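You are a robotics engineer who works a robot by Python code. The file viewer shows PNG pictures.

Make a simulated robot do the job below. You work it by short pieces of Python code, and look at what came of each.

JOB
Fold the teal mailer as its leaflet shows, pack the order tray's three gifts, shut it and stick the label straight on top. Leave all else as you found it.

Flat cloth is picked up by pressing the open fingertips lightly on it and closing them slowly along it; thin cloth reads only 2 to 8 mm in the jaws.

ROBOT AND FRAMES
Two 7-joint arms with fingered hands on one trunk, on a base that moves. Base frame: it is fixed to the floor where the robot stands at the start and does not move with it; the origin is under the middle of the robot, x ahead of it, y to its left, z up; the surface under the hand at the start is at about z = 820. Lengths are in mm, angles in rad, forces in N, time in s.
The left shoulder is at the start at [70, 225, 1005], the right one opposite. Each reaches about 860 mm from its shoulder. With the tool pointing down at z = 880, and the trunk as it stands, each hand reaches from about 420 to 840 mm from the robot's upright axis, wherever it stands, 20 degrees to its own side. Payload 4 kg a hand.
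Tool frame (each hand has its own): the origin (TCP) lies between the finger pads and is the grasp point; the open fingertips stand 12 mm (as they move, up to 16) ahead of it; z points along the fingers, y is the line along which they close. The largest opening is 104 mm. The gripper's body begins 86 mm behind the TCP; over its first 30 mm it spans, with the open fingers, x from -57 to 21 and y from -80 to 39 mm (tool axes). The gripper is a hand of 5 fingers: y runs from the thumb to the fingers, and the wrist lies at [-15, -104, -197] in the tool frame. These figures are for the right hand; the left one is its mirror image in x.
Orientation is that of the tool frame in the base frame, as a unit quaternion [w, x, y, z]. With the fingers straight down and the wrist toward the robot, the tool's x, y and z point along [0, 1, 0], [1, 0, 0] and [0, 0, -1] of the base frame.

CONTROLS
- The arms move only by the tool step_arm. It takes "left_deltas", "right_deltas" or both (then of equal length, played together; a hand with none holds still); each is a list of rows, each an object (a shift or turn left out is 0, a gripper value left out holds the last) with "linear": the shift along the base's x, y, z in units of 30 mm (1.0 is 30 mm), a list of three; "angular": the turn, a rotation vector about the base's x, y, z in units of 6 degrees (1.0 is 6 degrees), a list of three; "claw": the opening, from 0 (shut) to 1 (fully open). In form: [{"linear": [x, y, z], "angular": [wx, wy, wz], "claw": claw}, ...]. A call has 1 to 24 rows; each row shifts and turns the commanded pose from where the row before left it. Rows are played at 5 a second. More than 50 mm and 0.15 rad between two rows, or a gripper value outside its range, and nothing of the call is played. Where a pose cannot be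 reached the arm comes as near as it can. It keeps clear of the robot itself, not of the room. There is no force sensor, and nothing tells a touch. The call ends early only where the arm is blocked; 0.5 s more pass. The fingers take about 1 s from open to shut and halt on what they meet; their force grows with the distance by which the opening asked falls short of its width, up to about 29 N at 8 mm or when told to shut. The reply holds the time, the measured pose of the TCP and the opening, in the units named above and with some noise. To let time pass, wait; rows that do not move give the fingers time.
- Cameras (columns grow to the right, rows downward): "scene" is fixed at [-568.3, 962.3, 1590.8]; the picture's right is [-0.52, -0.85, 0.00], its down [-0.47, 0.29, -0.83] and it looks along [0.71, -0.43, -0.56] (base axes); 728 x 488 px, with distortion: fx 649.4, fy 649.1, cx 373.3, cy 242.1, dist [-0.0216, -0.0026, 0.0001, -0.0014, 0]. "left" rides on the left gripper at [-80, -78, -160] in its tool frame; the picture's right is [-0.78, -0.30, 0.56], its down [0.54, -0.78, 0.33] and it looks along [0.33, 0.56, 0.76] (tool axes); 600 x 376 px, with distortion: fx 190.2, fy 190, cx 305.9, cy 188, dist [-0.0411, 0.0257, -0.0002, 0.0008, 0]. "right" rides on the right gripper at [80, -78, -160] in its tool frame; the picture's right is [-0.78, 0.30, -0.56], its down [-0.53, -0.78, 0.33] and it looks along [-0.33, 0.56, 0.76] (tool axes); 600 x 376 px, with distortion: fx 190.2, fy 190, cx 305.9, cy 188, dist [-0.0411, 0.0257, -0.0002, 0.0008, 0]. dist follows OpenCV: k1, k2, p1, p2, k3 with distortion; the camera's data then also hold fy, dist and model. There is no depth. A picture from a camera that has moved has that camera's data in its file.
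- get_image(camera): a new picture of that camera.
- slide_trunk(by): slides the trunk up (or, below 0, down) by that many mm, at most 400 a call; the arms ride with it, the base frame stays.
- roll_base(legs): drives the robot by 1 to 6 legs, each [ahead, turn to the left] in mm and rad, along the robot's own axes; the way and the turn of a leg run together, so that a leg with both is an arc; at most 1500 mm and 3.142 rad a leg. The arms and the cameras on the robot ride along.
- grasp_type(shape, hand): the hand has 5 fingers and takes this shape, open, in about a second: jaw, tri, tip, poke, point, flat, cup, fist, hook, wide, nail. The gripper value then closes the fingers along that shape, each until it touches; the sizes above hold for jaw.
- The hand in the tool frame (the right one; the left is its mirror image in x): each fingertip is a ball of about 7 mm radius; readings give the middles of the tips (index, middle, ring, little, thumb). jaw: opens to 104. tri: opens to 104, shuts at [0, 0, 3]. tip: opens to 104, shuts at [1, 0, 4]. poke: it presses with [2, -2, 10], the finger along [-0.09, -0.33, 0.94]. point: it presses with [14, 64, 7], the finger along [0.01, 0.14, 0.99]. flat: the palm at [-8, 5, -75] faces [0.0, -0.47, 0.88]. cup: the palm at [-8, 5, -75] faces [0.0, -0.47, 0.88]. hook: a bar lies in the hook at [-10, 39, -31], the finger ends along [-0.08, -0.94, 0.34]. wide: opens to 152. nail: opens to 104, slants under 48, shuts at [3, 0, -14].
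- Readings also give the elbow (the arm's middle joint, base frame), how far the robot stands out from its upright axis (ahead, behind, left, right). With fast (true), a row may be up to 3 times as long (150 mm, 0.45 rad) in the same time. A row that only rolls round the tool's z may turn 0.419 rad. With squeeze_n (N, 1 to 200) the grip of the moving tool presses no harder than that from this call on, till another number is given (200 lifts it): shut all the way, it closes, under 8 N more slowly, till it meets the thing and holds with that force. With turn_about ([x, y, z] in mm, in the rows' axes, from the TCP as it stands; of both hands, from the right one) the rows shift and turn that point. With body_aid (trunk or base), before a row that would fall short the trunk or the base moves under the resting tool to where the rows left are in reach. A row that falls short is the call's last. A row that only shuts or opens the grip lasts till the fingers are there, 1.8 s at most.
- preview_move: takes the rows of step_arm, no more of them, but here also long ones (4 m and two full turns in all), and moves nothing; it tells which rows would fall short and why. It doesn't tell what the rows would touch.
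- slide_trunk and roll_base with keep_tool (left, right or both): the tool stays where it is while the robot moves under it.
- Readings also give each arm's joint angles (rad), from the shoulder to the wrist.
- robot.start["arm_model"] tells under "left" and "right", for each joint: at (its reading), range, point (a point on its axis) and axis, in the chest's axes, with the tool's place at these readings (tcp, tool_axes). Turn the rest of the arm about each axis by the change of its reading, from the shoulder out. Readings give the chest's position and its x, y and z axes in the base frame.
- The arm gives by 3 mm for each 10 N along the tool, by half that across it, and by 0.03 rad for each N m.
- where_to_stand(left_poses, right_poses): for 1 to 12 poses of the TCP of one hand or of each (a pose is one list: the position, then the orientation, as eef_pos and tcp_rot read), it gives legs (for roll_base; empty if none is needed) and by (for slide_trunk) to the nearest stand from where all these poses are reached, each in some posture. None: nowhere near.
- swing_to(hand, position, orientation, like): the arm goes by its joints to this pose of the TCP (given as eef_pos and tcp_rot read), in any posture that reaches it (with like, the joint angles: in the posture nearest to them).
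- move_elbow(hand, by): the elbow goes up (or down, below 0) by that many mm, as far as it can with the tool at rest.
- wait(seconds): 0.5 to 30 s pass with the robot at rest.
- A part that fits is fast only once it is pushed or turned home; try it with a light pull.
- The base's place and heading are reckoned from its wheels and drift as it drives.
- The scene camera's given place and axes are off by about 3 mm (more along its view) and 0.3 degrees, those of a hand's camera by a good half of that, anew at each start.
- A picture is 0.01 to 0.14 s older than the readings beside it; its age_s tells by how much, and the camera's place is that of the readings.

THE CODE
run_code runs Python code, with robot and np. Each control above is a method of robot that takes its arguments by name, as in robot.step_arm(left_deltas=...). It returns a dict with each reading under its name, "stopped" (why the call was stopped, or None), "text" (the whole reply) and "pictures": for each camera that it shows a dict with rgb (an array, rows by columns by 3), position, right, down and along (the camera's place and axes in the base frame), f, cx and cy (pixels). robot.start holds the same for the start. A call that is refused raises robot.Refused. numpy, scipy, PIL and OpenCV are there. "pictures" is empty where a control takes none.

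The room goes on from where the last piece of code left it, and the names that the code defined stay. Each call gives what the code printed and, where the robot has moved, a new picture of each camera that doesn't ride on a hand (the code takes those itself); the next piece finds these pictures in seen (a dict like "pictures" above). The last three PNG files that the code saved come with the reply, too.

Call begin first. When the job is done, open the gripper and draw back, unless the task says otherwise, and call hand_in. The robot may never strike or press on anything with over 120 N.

Request:
begin()

```text
The code runs in /workdir/runs/start0.
time_s: 0.0
left_eef_pos: [377.7, 470.0, 965.0]
left_tcp_rot: [0.0, 0.708, 0.707, 0.0]
left_grip_width: 103.8
left_shape: jaw
left_fingertips: [[-6.0, 57.7, 2.5], [11.6, 58.9, 4.7], [27.9, 59.8, -0.4], [43.0, 56.9, -19.6], [-0.1, -59.0, 1.9]]
left_joint angles: [0.014, 1.271, 0.829, 2.053, 1.435, -1.834, 0.26]
left_elbow: [86.7, 547.4, 920.2]
right_eef_pos: [508.2, 28.7, 1042.3]
right_tcp_rot: [0.0, 0.707, 0.707, -0.001]
right_grip_width: 103.7
right_shape: jaw
right_fingertips: [[6.1, 57.7, 3.1], [-11.3, 59.4, 3.3], [-28.5, 58.7, 0.5], [-42.9, 57.0, -19.4], [1.0, -59.4, 2.4]]
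right_joint angles: [1.967, 0.218, -1.302, 1.613, -1.812, 1.789, -1.808]
right_elbow: [366.8, -278.1, 1137.7]
trunk travel left (down, up): [-500.0, 440.0]
robot x, y, heading: [0.5, -3.3, 0.001]
stands out: [585.0, 270.0, 611.0, 343.0]
chest position: [-0.3, 0.3, 1006.3]
chest axes: [[1.0, 0.0, -0.0003], [0.0, 1.0, -0.0002], [0.0003, 0.0002, 1.0]]
at 0 s; pictures: scene
```

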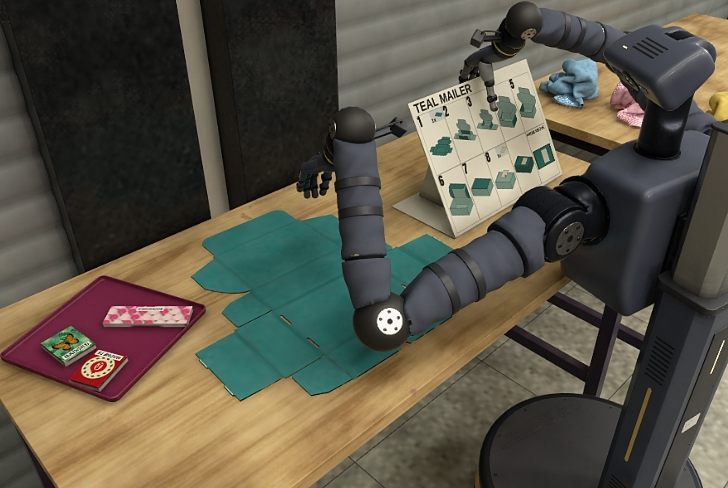

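```python
from PIL import Image
import cv2, json
print({k:v for k,v in robot.start.items() if k not in('pictures','text')})
def save(p,name,s=2):
    im=Image.fromarray(p['rgb']); im=im.resize((int(im.width*s),int(im.height*s)),Image.LANCZOS); im.save(name)
for c in ['left','right','scene']:
    r=robot.get_image(camera=c)
    p=r['pictures'][c]
    print(c,{k:v for k,v in p.items() if k!='rgb'})
    save(p,c+'.png')
```

```text
{'stopped': None, 'time_s': 0.0, 'left_eef_pos': [377.7, 470.0, 965.0], 'left_tcp_rot': [0.0, 0.708, 0.707, 0.0], 'left_grip_width': 103.8, 'left_shape': 'jaw', 'left_fingertips': [[-6.0, 57.7, 2.5], [11.6, 58.9, 4.7], [27.9, 59.8, -0.4], [43.0, 56.9, -19.6], [-0.1, -59.0, 1.9]], 'left_joint angles': [0.014, 1.271, 0.829, 2.053, 1.435, -1.834, 0.26], 'left_elbow': [86.7, 547.4, 920.2], 'right_eef_pos': [508.2, 28.7, 1042.3], 'right_tcp_rot': [0.0, 0.707, 0.707, -0.001], 'right_grip_width': 103.7, 'right_shape': 'jaw', 'right_fingertips': [[6.1, 57.7, 3.1], [-11.3, 59.4, 3.3], [-28.5, 58.7, 0.5], [-42.9, 57.0, -19.4], [1.0, -59.4, 2.4]], 'right_joint angles': [1.967, 0.218, -1.302, 1.613, -1.812, 1.789, -1.808], 'right_elbow': [366.8, -278.1, 1137.7], 'trunk travel left (down, up)': [-500.0, 440.0], 'robot x, y, heading': [0.5, -3.3, 0.001], 'stands out': [585.0, 270.0, 611.0, 343.0], 'chest position': [-0.3, 0.3, 1006.3], 'chest axes': [[1.0, 0.0, -0.0003], [0.0, 1.0, -0.0002], [0.0003, 0.0002, 1.0]], 'arm_model': {'left': {'at': [0.01466, 1.2706, 0.82886, 2.05251, 1.43414, -1.83399, 0.26075], 'range': [[-1.15192, 2.96706], [-0.40143, 2.56563], [-2.56563, 2.56563], [0.03491, 2.51327], [-2.86234, 2.86234], [-2.00713, 2.00713], [-3.00197, 3.00197]], 'point': [[69.7, 154.8, 0.1], [69.7, 224.8, 0.1], [70.2, 319.4, -29.1], [84.5, 544.4, -83.1], [149.0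, 538.6, -5.3], [272.8, 486.0, 157.0], [306.0, 485.9, 113.1]], 'axis': [[0.0, -1.0, -0.0002], [0.9999, 0.0, 0.0149], [-0.0044, -0.9554, 0.2954], [0.7467, -0.1996, -0.6345], [-0.5874, 0.2496, -0.7698], [-0.2075, -0.9659, -0.1549], [-0.6025, 0.0014, 0.7981]], 'slides': [False, False, False, False, False, False, False], 'tcp': [377.4, 470.7, -40.2], 'tool_axes': [[0.0018, 1.0, -0.0004], [1.0, -0.0018, 0.0009], [0.0009, -0.0004, -1.0]]}, 'right': {'at': [1.96664, 0.21886, -1.30184, 1.61199, -1.812, 1.78809, -1.80746], 'range': [[-1.15192, 2.96706], [-0.40143, 2.56563], [-2.56563, 2.56563], [0.03491, 2.51327], [-2.86234, 2.86234], [-2.00713, 2.00713], [-3.00197, 3.00197]], 'point': [[69.7, -155.2, 0.1], [69.7, -225.2, 0.0], [158.9, -246.7, 37.3], [368.7, -278.1, 130.9], [392.1, -187.5, 169.4], [403.3, 12.6, 234.8], [436.5, 12.6, 190.9]], 'axis': [[0.0, -1.0, -0.0002], [0.3859, 0.0002, -0.9225], [0.9005, -0.2172, 0.3767], [-0.4253, -0.2595, 0.8671], [0.0534, 0.9491, 0.3103], [-0.7758, 0.2351, -0.5856], [0.6024, -0.0002, -0.7982]], 'slides': [False, False, False, False, False, False, False], 'tcp': [507.9, 27.6, 37.7], 'tool_axes': [[0.0006, 1.0, 0.0002], [1.0, -0.0006, 0.0008], [0.0008, 0.0002, -1.0]]}}}
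left {'position': array([ 299.5,  392.9, 1123.4]), 'right': array([-0.2984, -0.7762, -0.5554]), 'down': array([-0.7761,  0.536 , -0.3321]), 'along': array([ 0.5555,  0.3319, -0.7624]), 'f': 190.2, 'cx': 305.9, 'cy': 188.0, 'fy': 190.0, 'dist': array([-0.0411,  0.0257, -0.0002,  0.0008,  0.    ]), 'model': 'radial', 'age_s': 0.026}
right {'position': array([ 431.6,  108.9, 1203.4]), 'right': array([ 0.295 , -0.7766,  0.5567]), 'down': array([-0.7778, -0.5336, -0.3322]), 'along': array([ 0.555 , -0.3351, -0.7614]), 'f': 190.2, 'cx': 305.9, 'cy': 188.0, 'fy': 190.0, 'dist': array([-0.0411,  0.0257, -0.0002,  0.0008,  0.    ]), 'model': 'radial', 'age_s': 0.053}
scene {'position': array([-568.3,  962.3, 1590.8]), 'right': array([-0.5219, -0.853 ,  0.    ]), 'down': array([-0.4739,  0.2899, -0.8315]), 'along': array([ 0.7093, -0.4339, -0.5556]), 'f': 649.4, 'cx': 373.3, 'cy': 242.1, 'fy': 649.1, 'dist': array([-0.0216, -0.0026,  0.0001, -0.0014,  0.    ]), 'model': 'radial', 'age_s': 0.046}
at 0 s; pictures: left.png, right.png, scene.png
```

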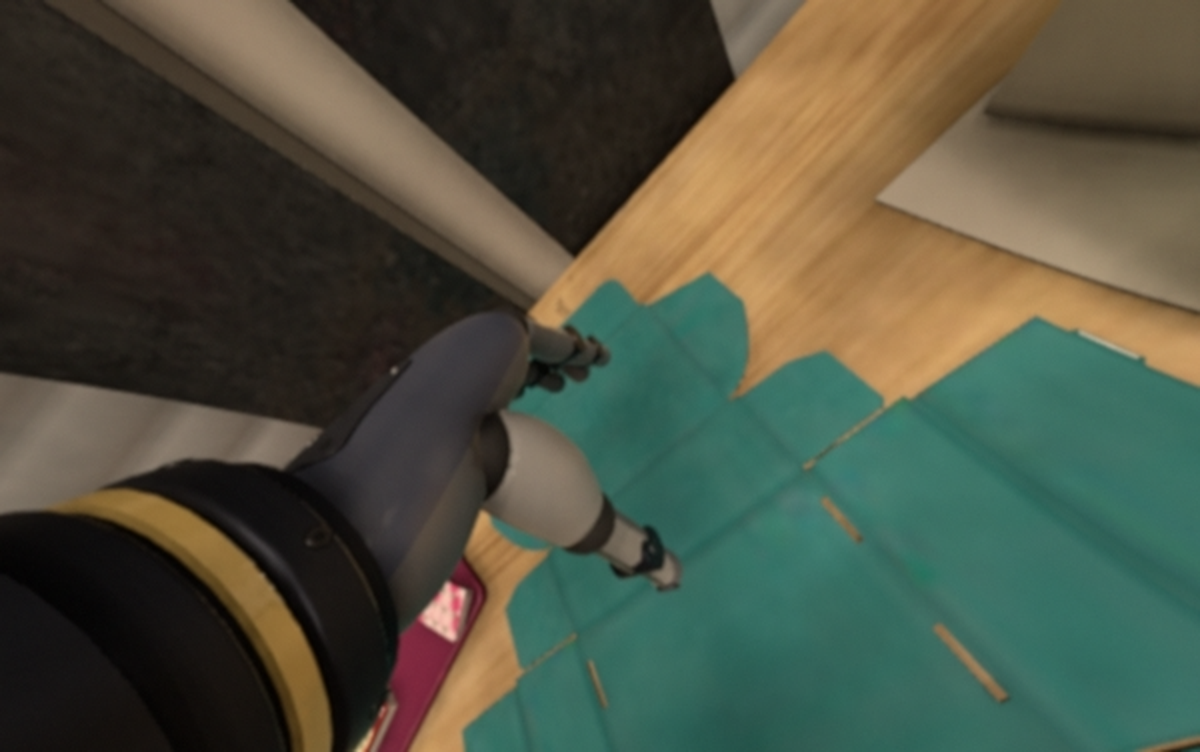

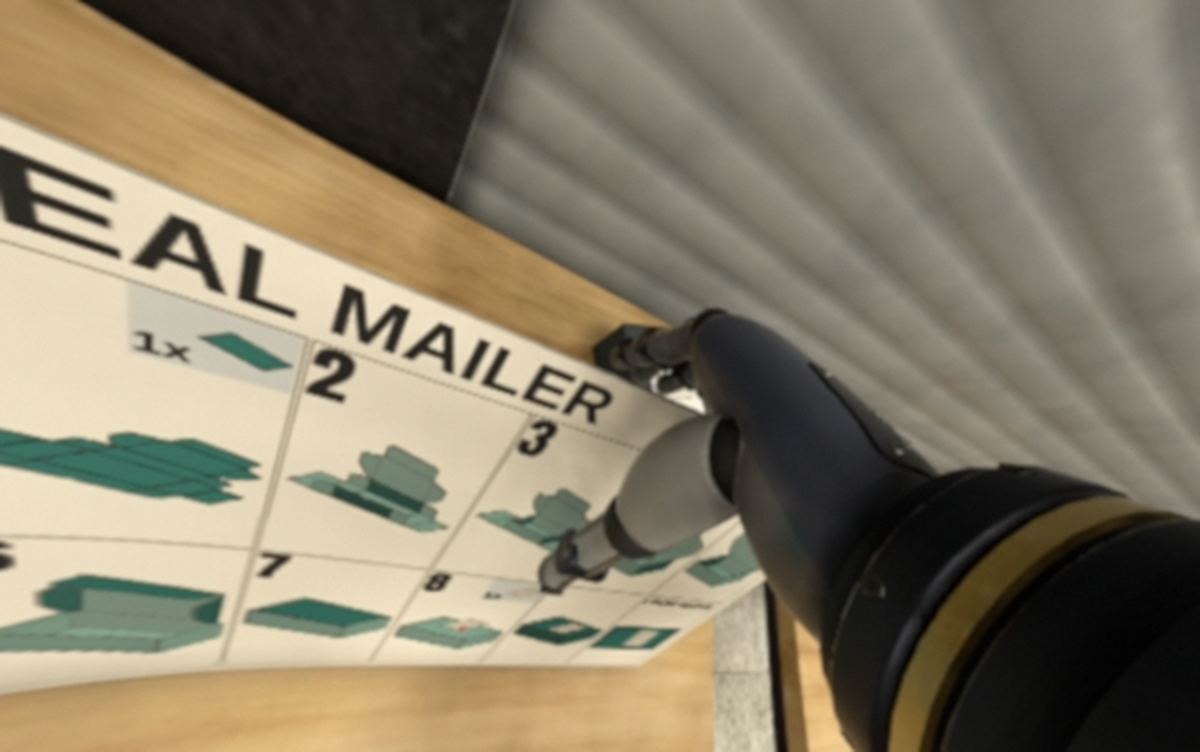

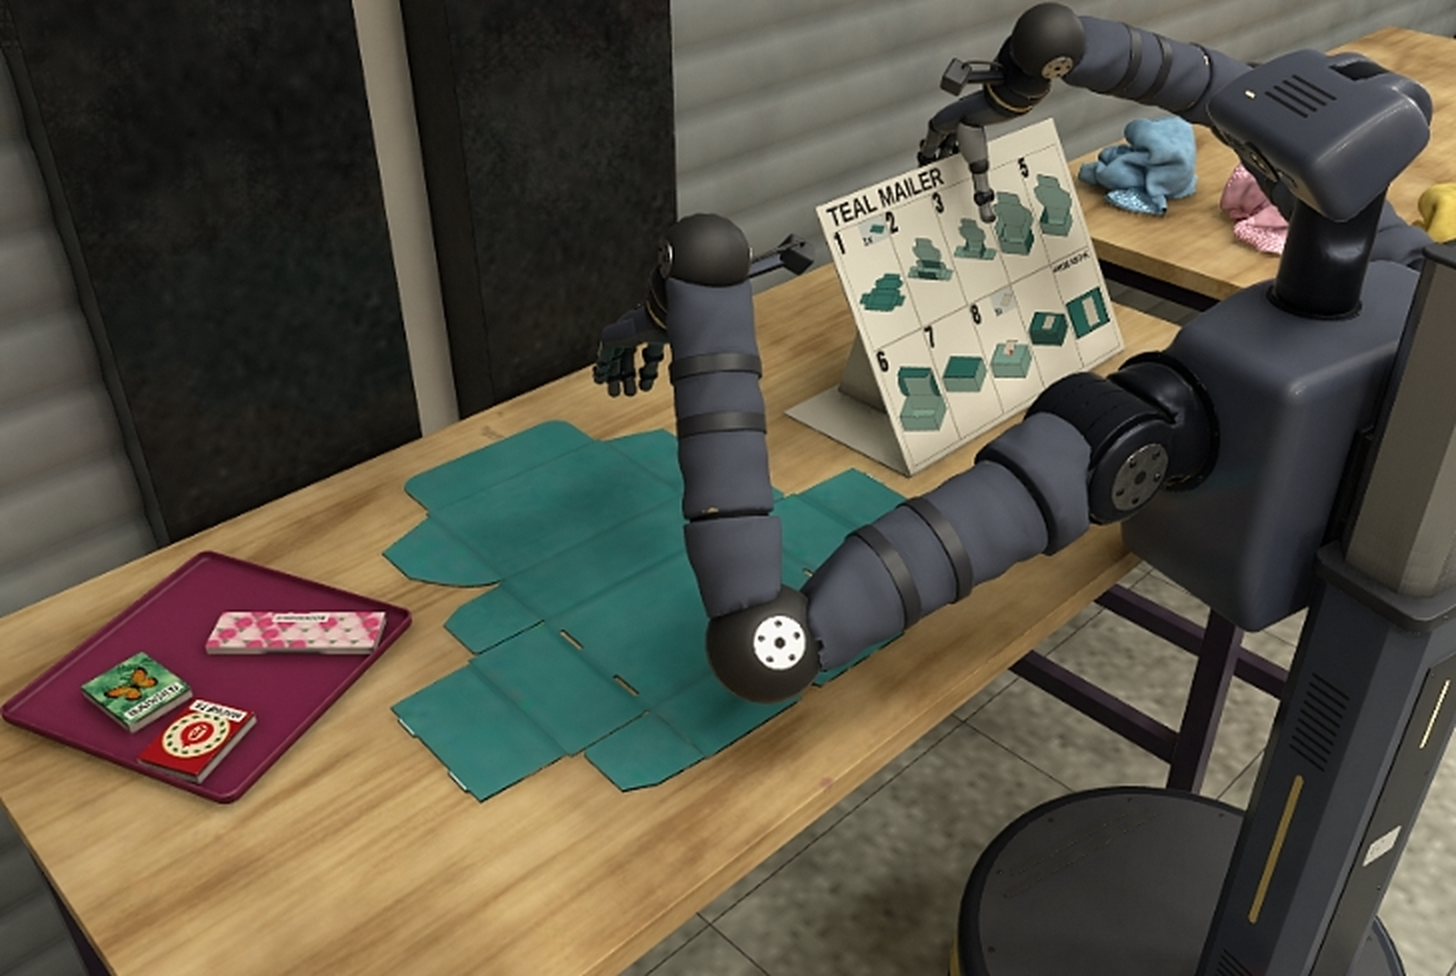

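```python
from scipy.spatial.transform import Rotation as Rot
import time
def img(c):
    r=robot.get_image(camera=c); global last; 
    return r['pictures'][c]
def Kmat(p): return np.array([[p['f'],0,p['cx']],[0,p.get('fy',p['f']),p['cy']],[0,0,1.]])
def Rcam(p): return np.array([p['right'],p['down'],p['along']],float)
def ray(p,uv):
    uv=np.array(uv,float).reshape(-1,1,2)
    n=cv2.undistortPoints(uv,Kmat(p),np.array(p['dist'],float)).reshape(-1,2)
    d=np.c_[n,np.ones(len(n))]@Rcam(p)
    return d/np.linalg.norm(d,axis=1,keepdims=True)
def onz(p,uv,z=820):
    d=ray(p,uv); o=np.array(p['position'],float)
    return o+d*((z-o[2])/d[:,2:3])
def proj(p,X):
    X=np.array(X,float).reshape(-1,3)
    Y=(X-np.array(p['position']))@Rcam(p).T
    uv,_=cv2.projectPoints(Y,np.zeros(3),np.zeros(3),Kmat(p),np.array(p['dist'],float))
    return uv.reshape(-1,2)
def crop(p,box,name,s=4):
    im=Image.fromarray(p['rgb']).crop(box); im=im.resize((int(im.width*s),int(im.height*s)),Image.BICUBIC); im.save(name)
def planeview(p,O,U,V,w,h,res=1.0):
    # O: top-left 3D ; U right dir; V down dir ; size mm; res px per mm
    W=int(w*res);H=int(h*res)
    a,b=np.meshgrid((np.arange(W)+.5)/res,(np.arange(H)+.5)/res)
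    X=np.array(O,float)+a.reshape(-1,1)*np.array(U,float)+b.reshape(-1,1)*np.array(V,float)
    Y=(X-np.array(p['position']))@Rcam(p).T
    ok=Y[:,2]>1
    x=Y[:,0]/np.maximum(Y[:,2],1);y=Y[:,1]/np.maximum(Y[:,2],1)
    k1,k2,p1,p2,k3=p['dist'];r2=x*x+y*y;g=1+k1*r2+k2*r2*r2+k3*r2**3
    xd=x*g+2*p1*x*y+p2*(r2+2*x*x);yd=y*g+p1*(r2+2*y*y)+2*p2*x*y
    u=xd*p['f']+p['cx'];v=yd*p.get('fy',p['f'])+p['cy']
    u[~ok|(r2>5)]=-100
    return cv2.remap(p['rgb'],u.reshape(H,W).astype('f4'),v.reshape(H,W).astype('f4'),cv2.INTER_CUBIC)
def top(p,name,x0=100,x1=800,y0=-100,y1=1000,z=820,res=1.2,grid=50):
    im=planeview(p,[x1,y1,z],[0,-1,0],[-1,0,0],y1-y0,x1-x0,res).copy()
    if grid:
        ov=im.copy()
        for x in range(int(np.ceil(x0/grid)*grid),int(x1)+1,grid):
            v=int((x1-x)*res); cv2.line(ov,(0,v),(im.shape[1],v),(255,255,255),1); cv2.putText(im,str(x),(2,v-2),0,0.4,(255,255,0),1);cv2.putText(ov,str(x),(2,v-2),0,0.4,(255,255,0),1)
        for y in range(int(np.ceil(y0/grid)*grid),int(y1)+1,grid):
            u=int((y1-y)*res); cv2.line(ov,(u,0),(u,im.shape[0]),(255,255,255),1); cv2.putText(im,str(y),(u+2,12),0,0.4,(255,255,0),1);cv2.putText(ov,str(y),(u+2,12),0,0.4,(255,255,0),1)
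        im=cv2.addWeighted(im,0.8,ov,0.2,0)
    Image.fromarray(im).save(name); return im
def avg(c,n=6):
    ps=[img(c) for i in range(n)]
    p=dict(ps[-1]); p['rgb']=np.mean([q['rgb'].astype(float) for q in ps],0).round().astype('u1')
    for k in ['position','right','down','along']: p[k]=np.mean([q[k] for q in ps],0)
    return p
S0=avg('scene')
crop(S0,(390,45,580,250),'a.png',5)
top(S0,'b.png',x0=50,x1=850,y0=-400,y1=1100,res=1)
```

```text
at 0 s; pictures: a.png, b.png
```

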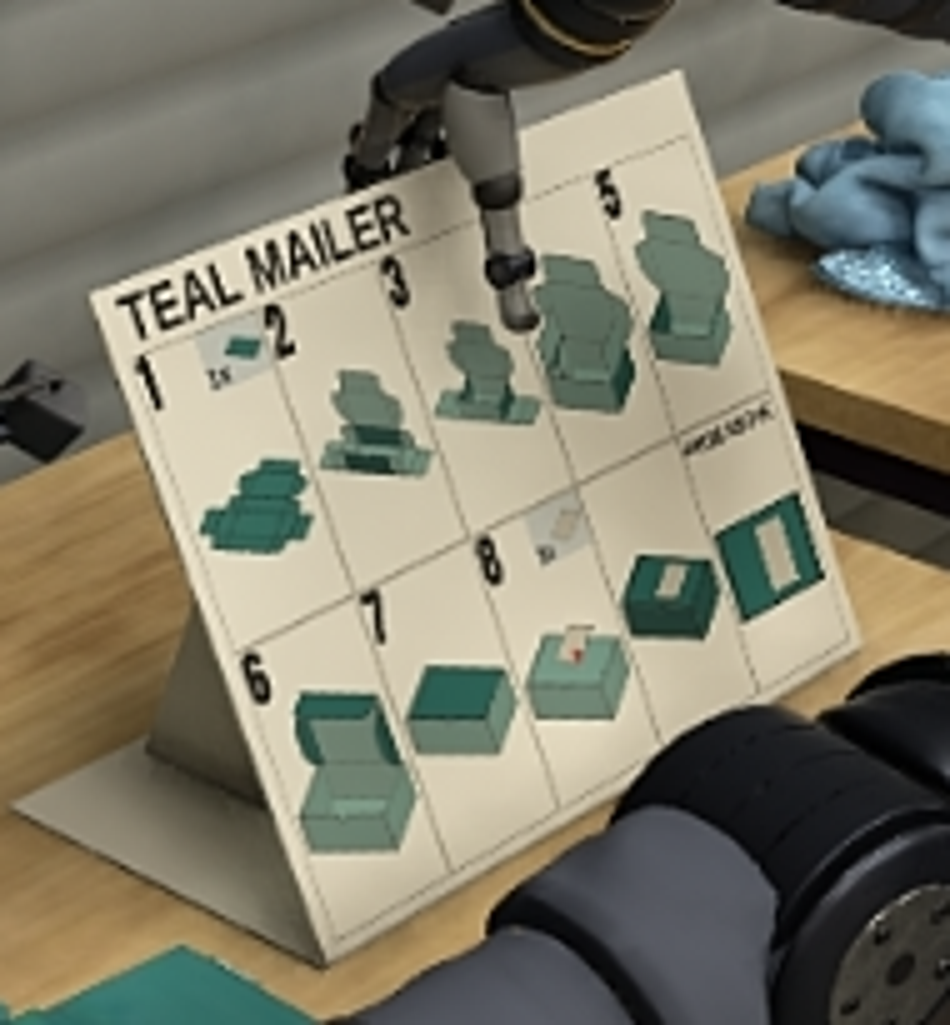

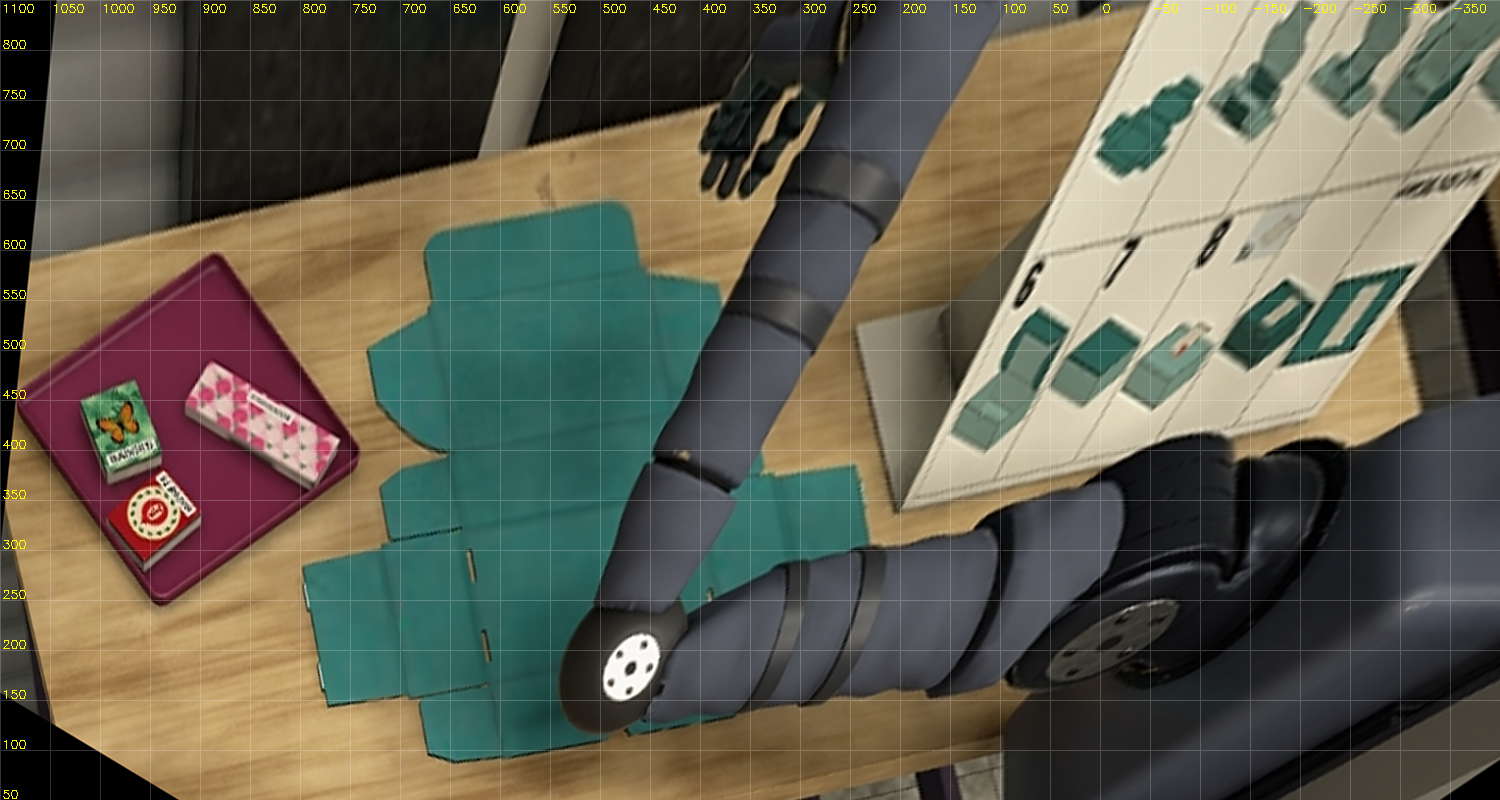

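```python
ST=dict(robot.start)
def upd(r):
    global ST
    for k,v in r.items():
        if k not in('pictures',): ST[k]=v
    return r
def q2R(q): return Rot.from_quat([q[1],q[2],q[3],q[0]]).as_matrix()
def R2q(R):
    q=Rot.from_matrix(R).as_quat(); return [float(q[3]),float(q[0]),float(q[1]),float(q[2])]
def meas(h): return np.array(ST[h+'_eef_pos'],float), q2R(ST[h+'_tcp_rot'])
CMD={h:meas(h) for h in('left','right')}
def sync(h=None):
    for k in ([h] if h else ['left','right']): CMD[k]=meas(k)
RD=np.array([[0,1,0],[1,0,0],[0,0,-1.]]).T
def Rz(d): return Rot.from_euler('z',d,degrees=True).as_matrix()
def Rax(a,d): a=np.array(a,float); return Rot.from_rotvec(a/np.linalg.norm(a)*np.radians(d)).as_matrix()
def nsteps(a,b,st,ang):
    d=np.linalg.norm(b[0]-a[0]); w=Rot.from_matrix(b[1]@a[1].T).magnitude()
    return max(1,int(np.ceil(max(d/st,w/ang)-1e-9)))
def interp(a,b,n):
    rv=Rot.from_matrix(b[1]@a[1].T).as_rotvec()
    return [(a[0]+(b[0]-a[0])*i/n, Rot.from_rotvec(rv*i/n).as_matrix()@a[1]) for i in range(1,n+1)]
def torows(a,poses):
    rows=[]
    for b in poses:
        rows.append({'linear':[float(x) for x in (b[0]-a[0])/30],'angular':[float(x) for x in np.degrees(Rot.from_matrix(b[1]@a[1].T).as_rotvec())/6]})
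        a=b
    return rows
def show(h=None):
    for k in ([h] if h else ['left','right']):
        p,R=meas(k); e=p-CMD[k][0]; er=np.degrees(Rot.from_matrix(R@CMD[k][1].T).as_rotvec())
        print(k,'pos',p.round(1),'err',e.round(1),'rerr',er.round(1),'grip',ST[k+'_grip_width'],'elbow',ST[k+'_elbow'],'q',ST[k+'_joint angles'])
a=time.time()
r=upd(robot.step_arm(right_deltas=[{'linear':[0,0,1]}]*4,left_deltas=[{'linear':[0,0,1]}]*4))
print(r['text']); print(time.time()-a)
print(list(r['pictures'].keys()))
sync()
save(img('right'),'right.png');save(img('left'),'left.png')
```

```text
time_s: 1.8
left_eef_pos: [378.8, 471.0, 1083.4]
left_tcp_rot: [0.0, 0.708, 0.707, 0.0]
left_grip_width: 103.8
left_shape: jaw
left_fingertips: [[-6.0, 57.7, 2.5], [11.6, 58.9, 4.7], [27.9, 59.8, -0.4], [43.0, 56.9, -19.6], [-0.1, -59.0, 1.9]]
left_joint angles: [0.091, 1.655, 0.798, 1.791, 1.698, -1.789, 0.286]
left_elbow: [80.0, 555.1, 1046.0]
right_eef_pos: [509.5, 28.5, 1162.5]
right_tcp_rot: [0.0, 0.707, 0.707, -0.001]
right_grip_width: 103.7
right_shape: jaw
right_fingertips: [[6.1, 57.7, 3.1], [-11.3, 59.4, 3.3], [-28.5, 58.7, 0.5], [-42.9, 57.0, -19.4], [1.0, -59.4, 2.4]]
right_joint angles: [2.29, 0.14, -1.419, 1.243, -1.553, 1.747, -2.03]
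right_elbow: [316.5, -250.1, 1222.4]
left joints allow a turn about the tool's z of: [1.571, -2.269]
right joints allow a turn about the tool's z of: [0.873, -0.873]
trunk travel left (down, up): [-500.0, 440.0]
robot x, y, heading: [0.5, -3.3, 0.001]
stands out: [586.0, 270.0, 615.0, 322.0]
chest position: [-0.7, 0.2, 1006.4]
chest axes: [[1.0, 0.0, 0.0001], [0.0, 1.0, -0.0001], [-0.0001, 0.0001, 1.0]]
2.1274688243865967
[]
at 2 s; pictures: scene, right.png, left.png
```

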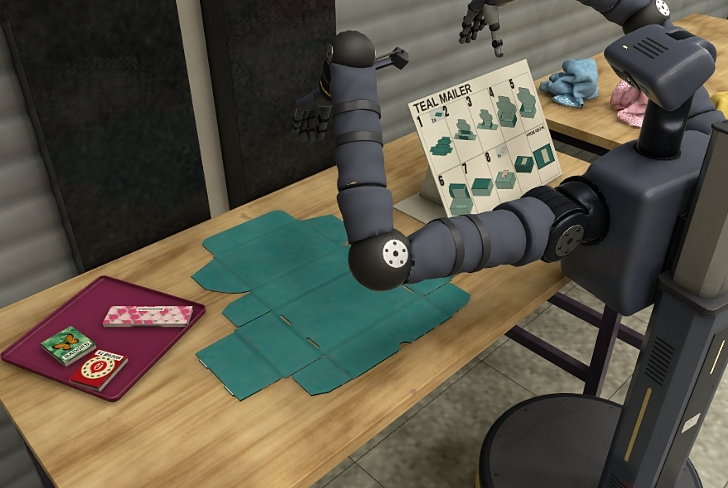

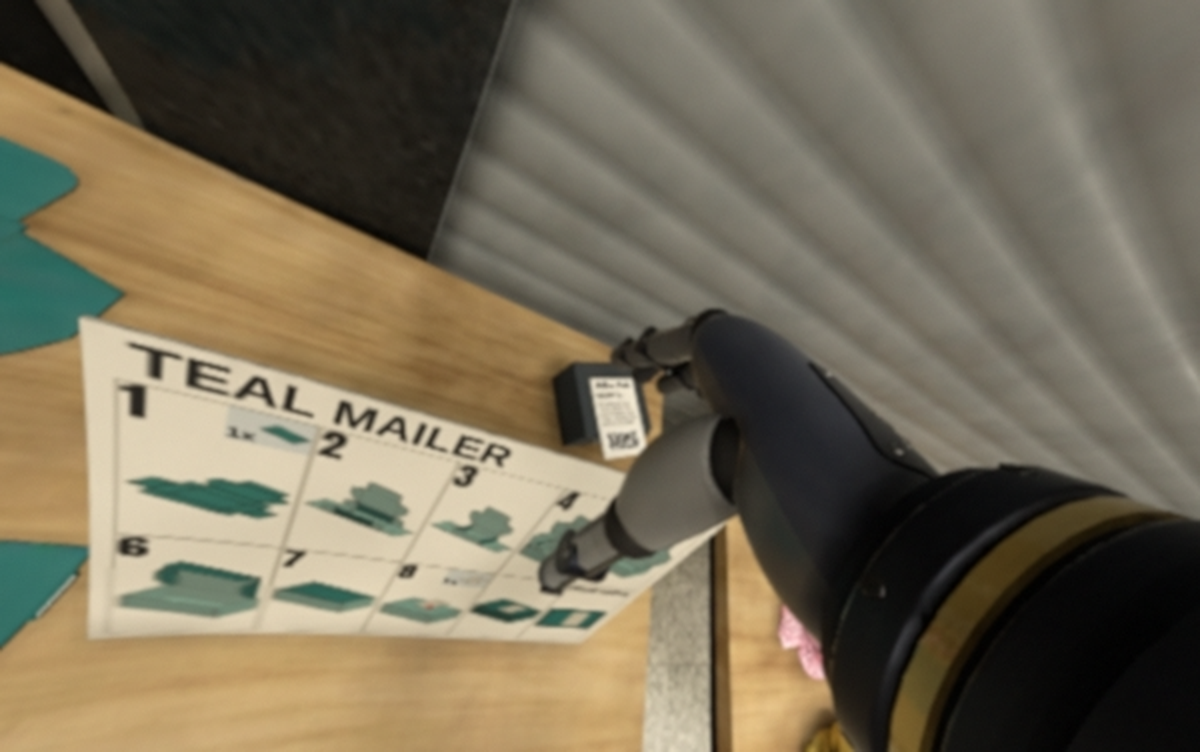

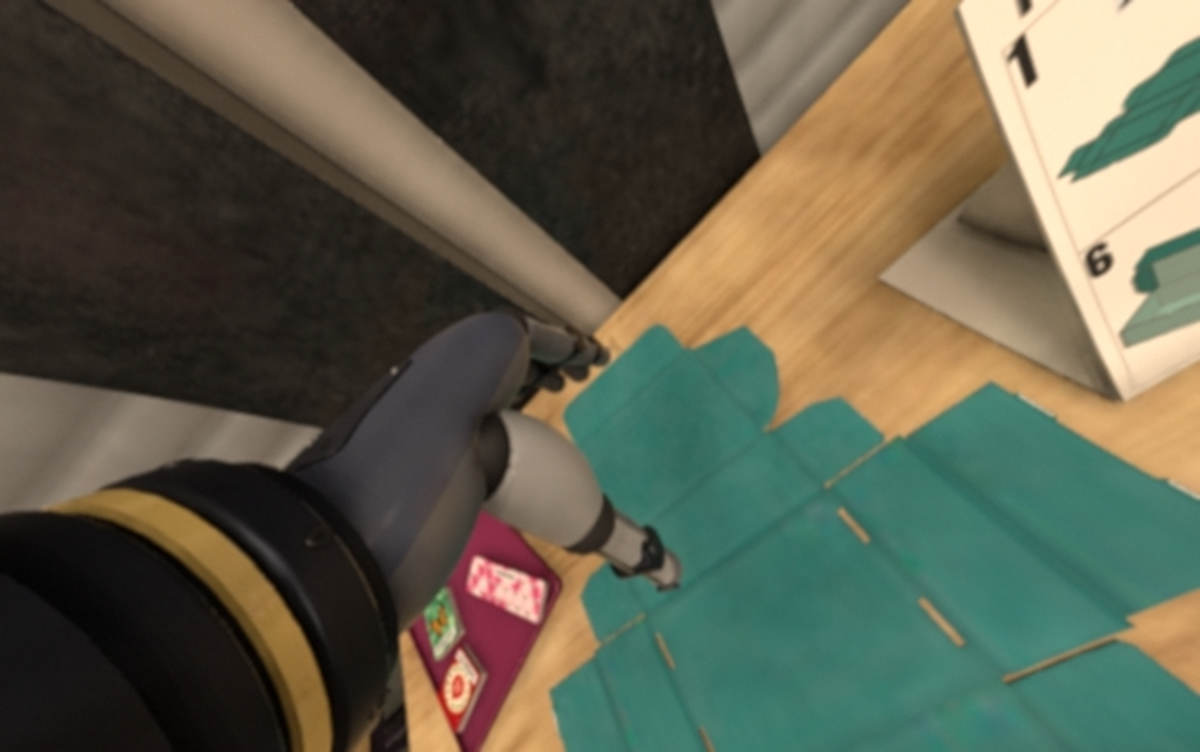

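```python
def tri(obs):
    A=np.zeros((3,3));b=np.zeros(3);L=[]
    for p,uv in obs:
        d=ray(p,uv)[0];o=np.array(p['position'],float);M=np.eye(3)-np.outer(d,d);A+=M;b+=M@o;L.append((M,o))
    X=np.linalg.solve(A,b)
    return X,[round(float(np.linalg.norm(M@(X-o))),1) for M,o in L]
S1=avg('scene');R1=avg('right',3);L1=avg('left',3)
print('TL',tri([(S1,(390+91/5,45+293/5)),(R1,(40,158.5)),(L1,(479,5))]))
print('BL',tri([(S1,(390+327/5,45+966/5)),(R1,(45,319)),(L1,(561,200))]))
print('BR',tri([(S1,(390+860/5,45+650/5)),(R1,(291,321))]))
print('foot',tri([(S1,(390+13/5,45+806/5)),(L1,(440,139))]))
print(onz(R1,[(283,222),(295,189),(318,189),(322,227),(302,229)],820))
top(S1,'b.png',x0=0,x1=750,y0=150,y1=1100,res=1.5)
```

```text
TL (array([ 474.57456104,  242.17171032, 1085.80251883]), [2.3, 0.9, 2.3])
BL (array([329.54220297, 209.06511366, 826.07098069]), [1.7, 0.3, 1.6])
BR (array([ 422.63625659, -202.52722841,  823.6007712 ]), [0.0, 0.0])
foot (array([511.6980177 , 250.86670978, 826.88461118]), [1.3, 1.3])
[[ 648.40243267  -80.40530695  820.        ]
 [ 771.37092305  -75.0185767   820.        ]
 [ 827.44277037 -157.22624361  820.        ]
 [ 703.43215971 -217.98231363  820.        ]
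 [ 660.03503894 -148.37283434  820.        ]]
at 2 s; pictures: b.png
```

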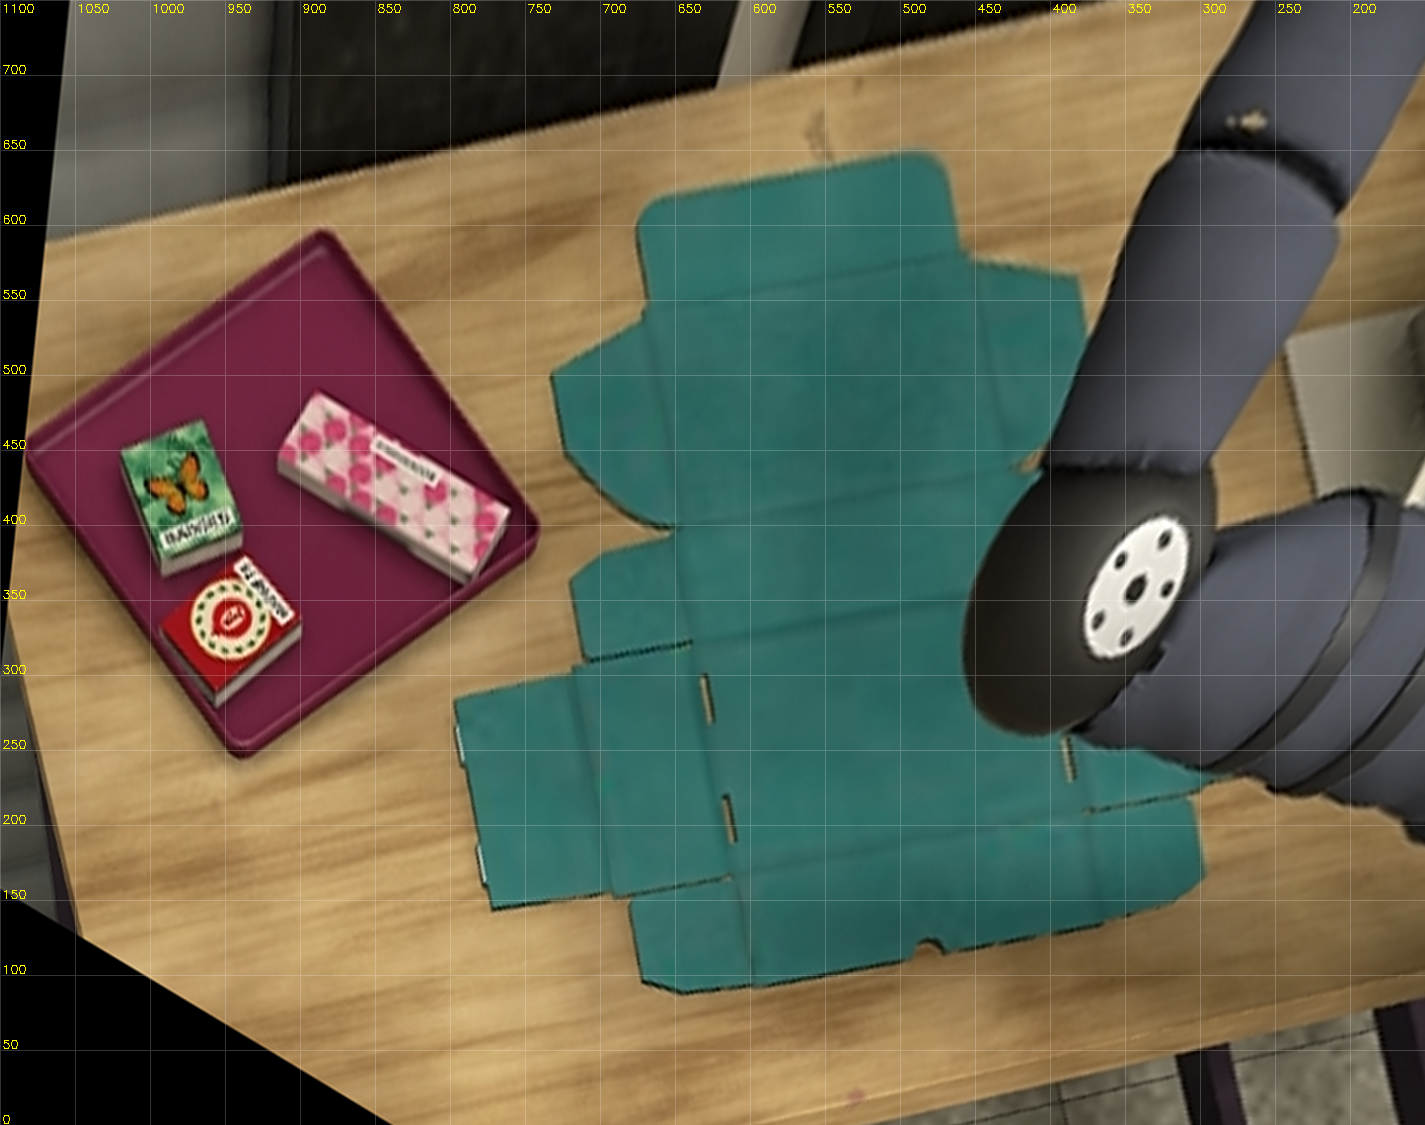

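```python
lib=r'''
from scipy.optimize import least_squares
AM=robot.start['arm_model']
def _rod(a,t):
    K=np.array([[0,-a[2],a[1]],[a[2],0,-a[0]],[-a[1],a[0],0]]); return np.eye(3)+np.sin(t)*K+(1-np.cos(t))*K@K
_AX={h:np.array(AM[h]['axis'])/np.linalg.norm(AM[h]['axis'],axis=1,keepdims=True) for h in AM}
_PT={h:np.array(AM[h]['point']) for h in AM}
def chest():
    return np.array(ST['chest position'],float),np.array(ST['chest axes'],float).T
def fk(h,q,ch=None,full=False):
    m=AM[h];R=np.eye(3);t=np.zeros(3);pts=[];axs=[]
    for i in range(7):
        pts.append(R@_PT[h][i]+t);axs.append(R@_AX[h][i])
        Ri=_rod(_AX[h][i],q[i]-m['at'][i]);t=R@(_PT[h][i]-Ri@_PT[h][i])+t;R=R@Ri
    p=R@np.array(m['tcp'])+t;Rt=R@np.array(m['tool_axes']).T
    c,C=ch if ch is not None else chest()
    if full: return C@p+c,C@Rt,np.array(pts)@C.T+c,np.array(axs)@C.T
    return C@p+c,C@Rt
def ik(h,p,R,q0=None,ch=None,marg=0.05,it=60):
    rg=np.array(AM[h]['range']);lo=rg[:,0]+marg;hi=rg[:,1]-marg
    q=np.clip(np.array(q0 if q0 is not None else ST[h+'_joint angles'],float),lo,hi)
    for k in range(it):
        P,RR,pts,axs=fk(h,q,ch,True)
        e=np.r_[(p-P)/300,Rot.from_matrix(R@RR.T).as_rotvec()]
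        if np.linalg.norm(e)<1e-4:break
        J=np.r_[np.cross(axs,P-pts).T/300,axs.T]
        free=np.ones(7,bool)
        for _ in range(3):
            Jf=J*free;dq=Jf.T@np.linalg.solve(Jf@Jf.T+1e-3*np.eye(6),e)
            bad=((q<=lo+1e-9)&(dq<0))|((q>=hi-1e-9)&(dq>0))
            if not (bad&free).any():break
            free&=~bad
        s=np.abs(dq).max()
        if s>0.35:dq*=0.35/s
        q=np.clip(q+dq,lo,hi)
    return q,float(np.linalg.norm(e)*300)
def iks(h,p,R,ch=None,n=25,seed=0,marg=0.05):
    rg=np.array(AM[h]['range']);rs=np.random.RandomState(seed);out=[]
    for i in range(n):
        q,e=ik(h,p,R,rs.uniform(rg[:,0],rg[:,1]),ch,marg)
        if e<1:
            pts=fk(h,q,ch,True)[2]
            out.append((float(np.minimum(q-rg[:,0],rg[:,1]-q).min()),q,pts[3],pts[5]))
    out.sort(key=lambda o:-o[0]);return out
class Stop(Exception):pass
def play(L=None,Rr=None,cl=None,cr=None,tol=6,**kw):
    # L,Rr: lists of poses ; cl,cr: claw value or list
    n=max(len(L or []),len(Rr or []))
    seq={}
    for h,s,c in(('left',L,cl),('right',Rr,cr)):
        if s is None and c is None: continue
        s=list(s) if s else [CMD[h]]
        s=s+[s[-1]]*(n-len(s))
        rows=torows(CMD[h],s)
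        if c is not None:
            c=list(c) if np.ndim(c) else [c]*n
            c=c+[c[-1]]*(n-len(c))
            for rw,x in zip(rows,c): rw['claw']=float(x)
        seq[h]=(s,rows)
    for i in range(0,n,24):
        r=upd(robot.step_arm(**{h+'_deltas':seq[h][1][i:i+24] for h in seq},**kw))
        for h in seq: CMD[h]=seq[h][0][min(i+23,n-1)]
        errs={h:np.linalg.norm(meas(h)[0]-CMD[h][0]) for h in seq}
        extra=[l for l in r['text'].split('\n') if not l.startswith(('time_s','left_','right_','left joints','right joints','trunk travel','robot x','stands out','chest'))]
        if extra: print('MSG',extra)
        if r['stopped'] or extra:
            print('STOPPED',r['stopped']);show();sync();raise Stop()
        if max(errs.values())>tol:
            print('ERR',errs);show();raise Stop()
    return r
def path(h,wps,st=25,ang=0.1,a=None):
    a=a or CMD[h];out=[]
    for w in wps:
        if not isinstance(w,tuple): w=(w,None)
        b=(a[0] if w[0] is None else np.array(w[0],float),a[1] if w[1] is None else w[1])
        out+=interp(a,b,nsteps(a,b,st,ang));a=b
    return out
def go(h,wps,st=25,ang=0.1,c=None,**kw):
    P=path(h,wps,st,ang)
    return play(L=P,cl=c,**kw) if h=='left' else play(Rr=P,cr=c,**kw)
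def go2(wl,wr,st=25,ang=0.1,cl=None,cr=None,**kw):
    a=CMD['left'];b=CMD['right'];L=[];Rr=[]
    for x,y in zip(wl,wr):
        if not isinstance(x,tuple): x=(x,None)
        if not isinstance(y,tuple): y=(y,None)
        x=(a[0] if x[0] is None else np.array(x[0],float),a[1] if x[1] is None else x[1])
        y=(b[0] if y[0] is None else np.array(y[0],float),b[1] if y[1] is None else y[1])
        n=max(nsteps(a,x,st,ang),nsteps(b,y,st,ang));L+=interp(a,x,n);Rr+=interp(b,y,n);a=x;b=y
    return play(L,Rr,cl,cr,**kw)
def rel(h,d,**kw): return go(h,[CMD[h][0]+np.array(d,float)],**kw)
def claw(h,c,**kw): return go(h,[(None,None)],c=c,**kw)
def prev(h,wps,st=100,ang=0.4):
    r=robot.preview_move(**{h+'_deltas':torows(CMD[h],path(h,wps,st,ang))[:24]});print(r['text']);return r
def swing(h,p,R,like=None):
    kw={} if like is None else {'like':[float(x) for x in like]}
    r=upd(robot.swing_to(hand=h,position=[float(x) for x in p],orientation=R2q(R),**kw))
    CMD[h]=(np.array(p,float),R)
    if r['stopped']: print('STOPPED',r['stopped']);sync(h);raise Stop()
    return r
def shape(h,s):
    r=upd(robot.grasp_type(shape=s,hand=h));print(h,s,r[h+'_fingertips'],r[h+'_grip_width']);return r
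def tips(h):
    p,R=meas(h);return np.array(ST[h+'_fingertips'])@R.T+p
def camT(h):
    s=1 if h=='right' else -1
    pos=np.array([80*s,-78,-160.]);al=np.array([-0.333*s,0.555,0.762]);dn=np.array([-0.535*s,-0.777,0.332]);rt=np.cross(dn,al)
    return pos,np.array([rt,dn,al])
def frameZY(z,y):
    z=np.array(z,float);z/=np.linalg.norm(z);y=np.array(y,float);y=y-z*(y@z);y/=np.linalg.norm(y);return np.array([np.cross(y,z),y,z]).T
def lookpose(h,cam,target,down):
    al=np.array(target,float)-cam;al/=np.linalg.norm(al);dn=np.array(down,float);dn=dn-al*(dn@al);dn/=np.linalg.norm(dn);rt=np.cross(dn,al)
    pos,C=camT(h);R=np.array([rt,dn,al]).T@C
    R=Rot.from_matrix(R).as_matrix()
    return np.array(cam,float)-R@pos,R
'''
open('lib.py','w').write(lib);exec(lib)
for h in('left','right'):
    p,R=fk(h,ST[h+'_joint angles']);print(p,meas(h)[0])
prev('left',[([150,600,1150],Rz(90)@RD)])
```

```text
[ 377.36520651  470.65886684 1086.03052464] [ 378.8  471.  1083.4]
[ 508.90663737   28.10525346 1165.03828924] [ 509.5   28.5 1162.5]
every row is in reach
left fingertips at the last pose, as now bent (base frame): [[155.0, 658.0, 1148.0], [138.0, 659.0, 1147.0], [121.0, 660.0, 1151.0], [106.0, 657.0, 1170.0], [149.0, 541.0, 1149.0]]
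at 2 s; pictures: scene
```

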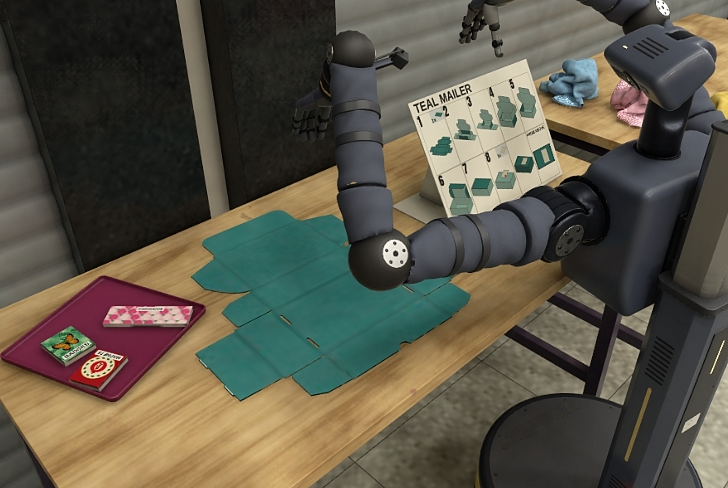

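```python
go('left',[([150,650,1150],Rz(90)@RD)],st=40,ang=0.14);show('left')
A=avg('left',2);save(A,'left.png')
prev('left',[([-100,650,1150],Rz(150)@RD)])
```

```text
left pos [ 149.9  649.5 1148.7] err [-0.1 -0.5 -1.3] rerr [ 0.1  0.1 -0.1] grip 103.8 elbow [-102.3, 461.4, 1163.2] q [0.911, 2.377, -0.377, 1.616, 1.518, -1.878, 0.988]
left hand would fall short: row 2, 3 (row 2: joint 2, 6 at its end (1 is at the shoulder); short by 54.0 mm and 0.227 rad; another posture of the arm reaches the last pose; with body_aid the robot looks for a place from which the rows are in reach)
left fingertips at the last pose, as now bent (base frame): [[-149.0, 684.0, 1148.0], [-158.0, 670.0, 1147.0], [-167.0, 655.0, 1151.0], [-172.0, 641.0, 1170.0], [-50.0, 620.0, 1149.0]]
at 5 s; pictures: scene, left.png
```

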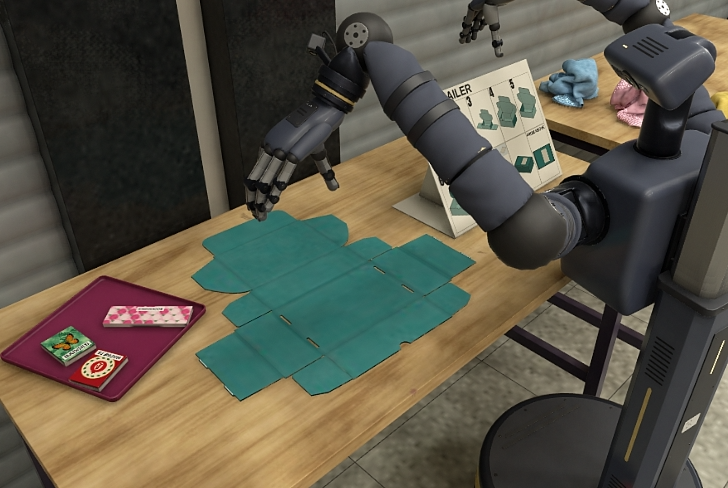

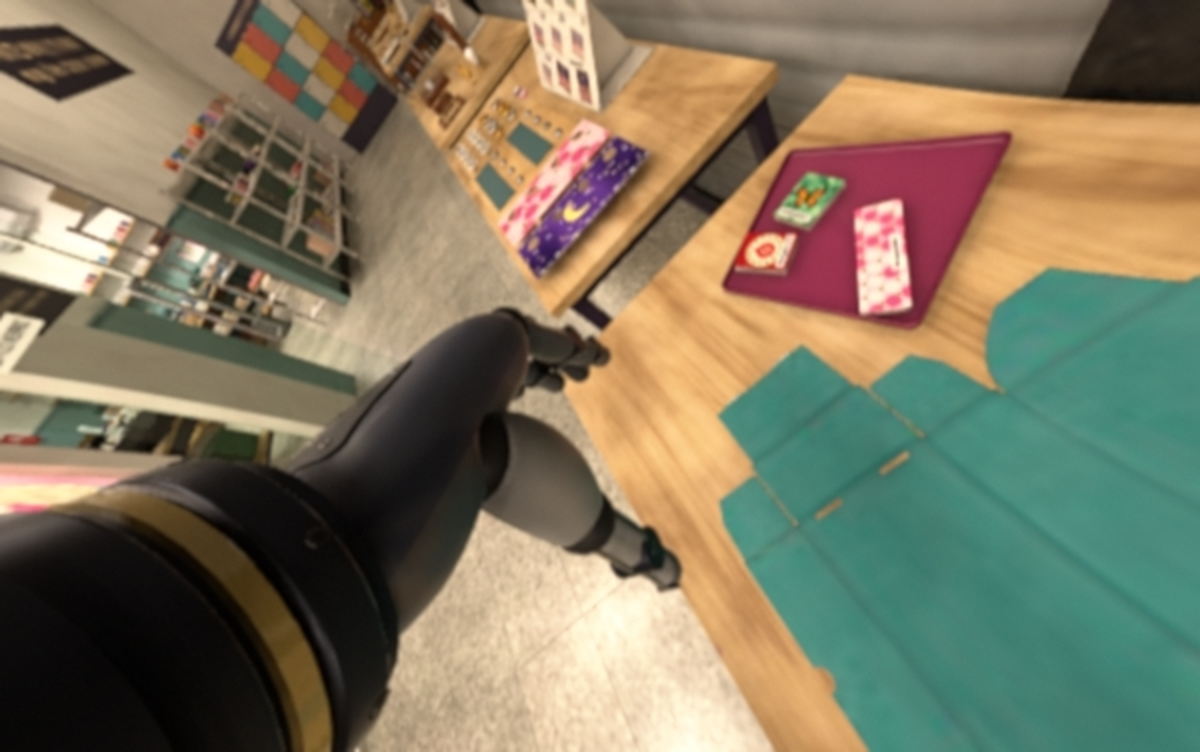

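```python
S2=avg('scene',8);L2=A
top(S2,'b.png',x0=50,x1=700,y0=180,y1=850,res=2,z=822)
R=Rz(170)@RD
for p in ([-150,520,1150],[-100,550,1150],[0,600,1150]):
    for o in iks('left',np.array(p),R,n=20)[:3]: print(p,round(o[0],2),o[1].round(2),o[2].round())
prev('left',[([0,650,1150],Rz(135)@RD)])
```

```text
[-150, 520, 1150] 0.57 [ 2.39  0.75  0.24  1.73 -2.27 -1.4  -0.09] [ 218.  452. 1194.]
[-150, 520, 1150] 0.38 [ 2.34  1.    0.05  1.72 -2.04 -1.63 -0.24] [ 184.  503. 1143.]
[-150, 520, 1150] 0.23 [ 2.62  0.29  0.59  1.72  0.29  1.11 -2.77] [ 211.  330. 1285.]
[-100, 550, 1150] 0.52 [ 2.25  0.72  0.35  1.69 -2.28 -1.48  0.03] [ 247.  448. 1172.]
[-100, 550, 1150] 0.29 [ 2.5   0.32  0.66  1.69  0.36  1.2  -2.71] [ 242.  341. 1263.]
[-100, 550, 1150] 0.29 [ 2.14  0.98  0.18  1.69 -2.04 -1.72 -0.13] [ 211.  501. 1120.]
[0, 600, 1150] 0.49 [ 2.34  0.33  0.82  1.55  0.42  1.39 -2.52] [ 282.  345. 1229.]
[0, 600, 1150] 0.45 [ 2.3   0.36  0.78  1.55  0.47  1.41 -2.56] [ 286.  353. 1220.]
[0, 600, 1150] 0.34 [ 2.04  0.66  0.5   1.55 -2.26 -1.67  0.27] [ 288.  436. 1137.]
left hand would fall short: row 2 (row 2: joint 2, 6 at its end (1 is at the shoulder); short by 49.0 mm and 0.262 rad; another posture of the arm reaches the last pose; with body_aid the robot looks for a place from which the rows are in reach)
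left fingertips at the last pose, as now bent (base frame): [[-38.0, 695.0, 1148.0], [-51.0, 684.0, 1147.0], [-64.0, 672.0, 1151.0], [-72.0, 660.0, 1170.0], [40.0, 608.0, 1149.0]]
at 5 s; pictures: scene, b.png
```

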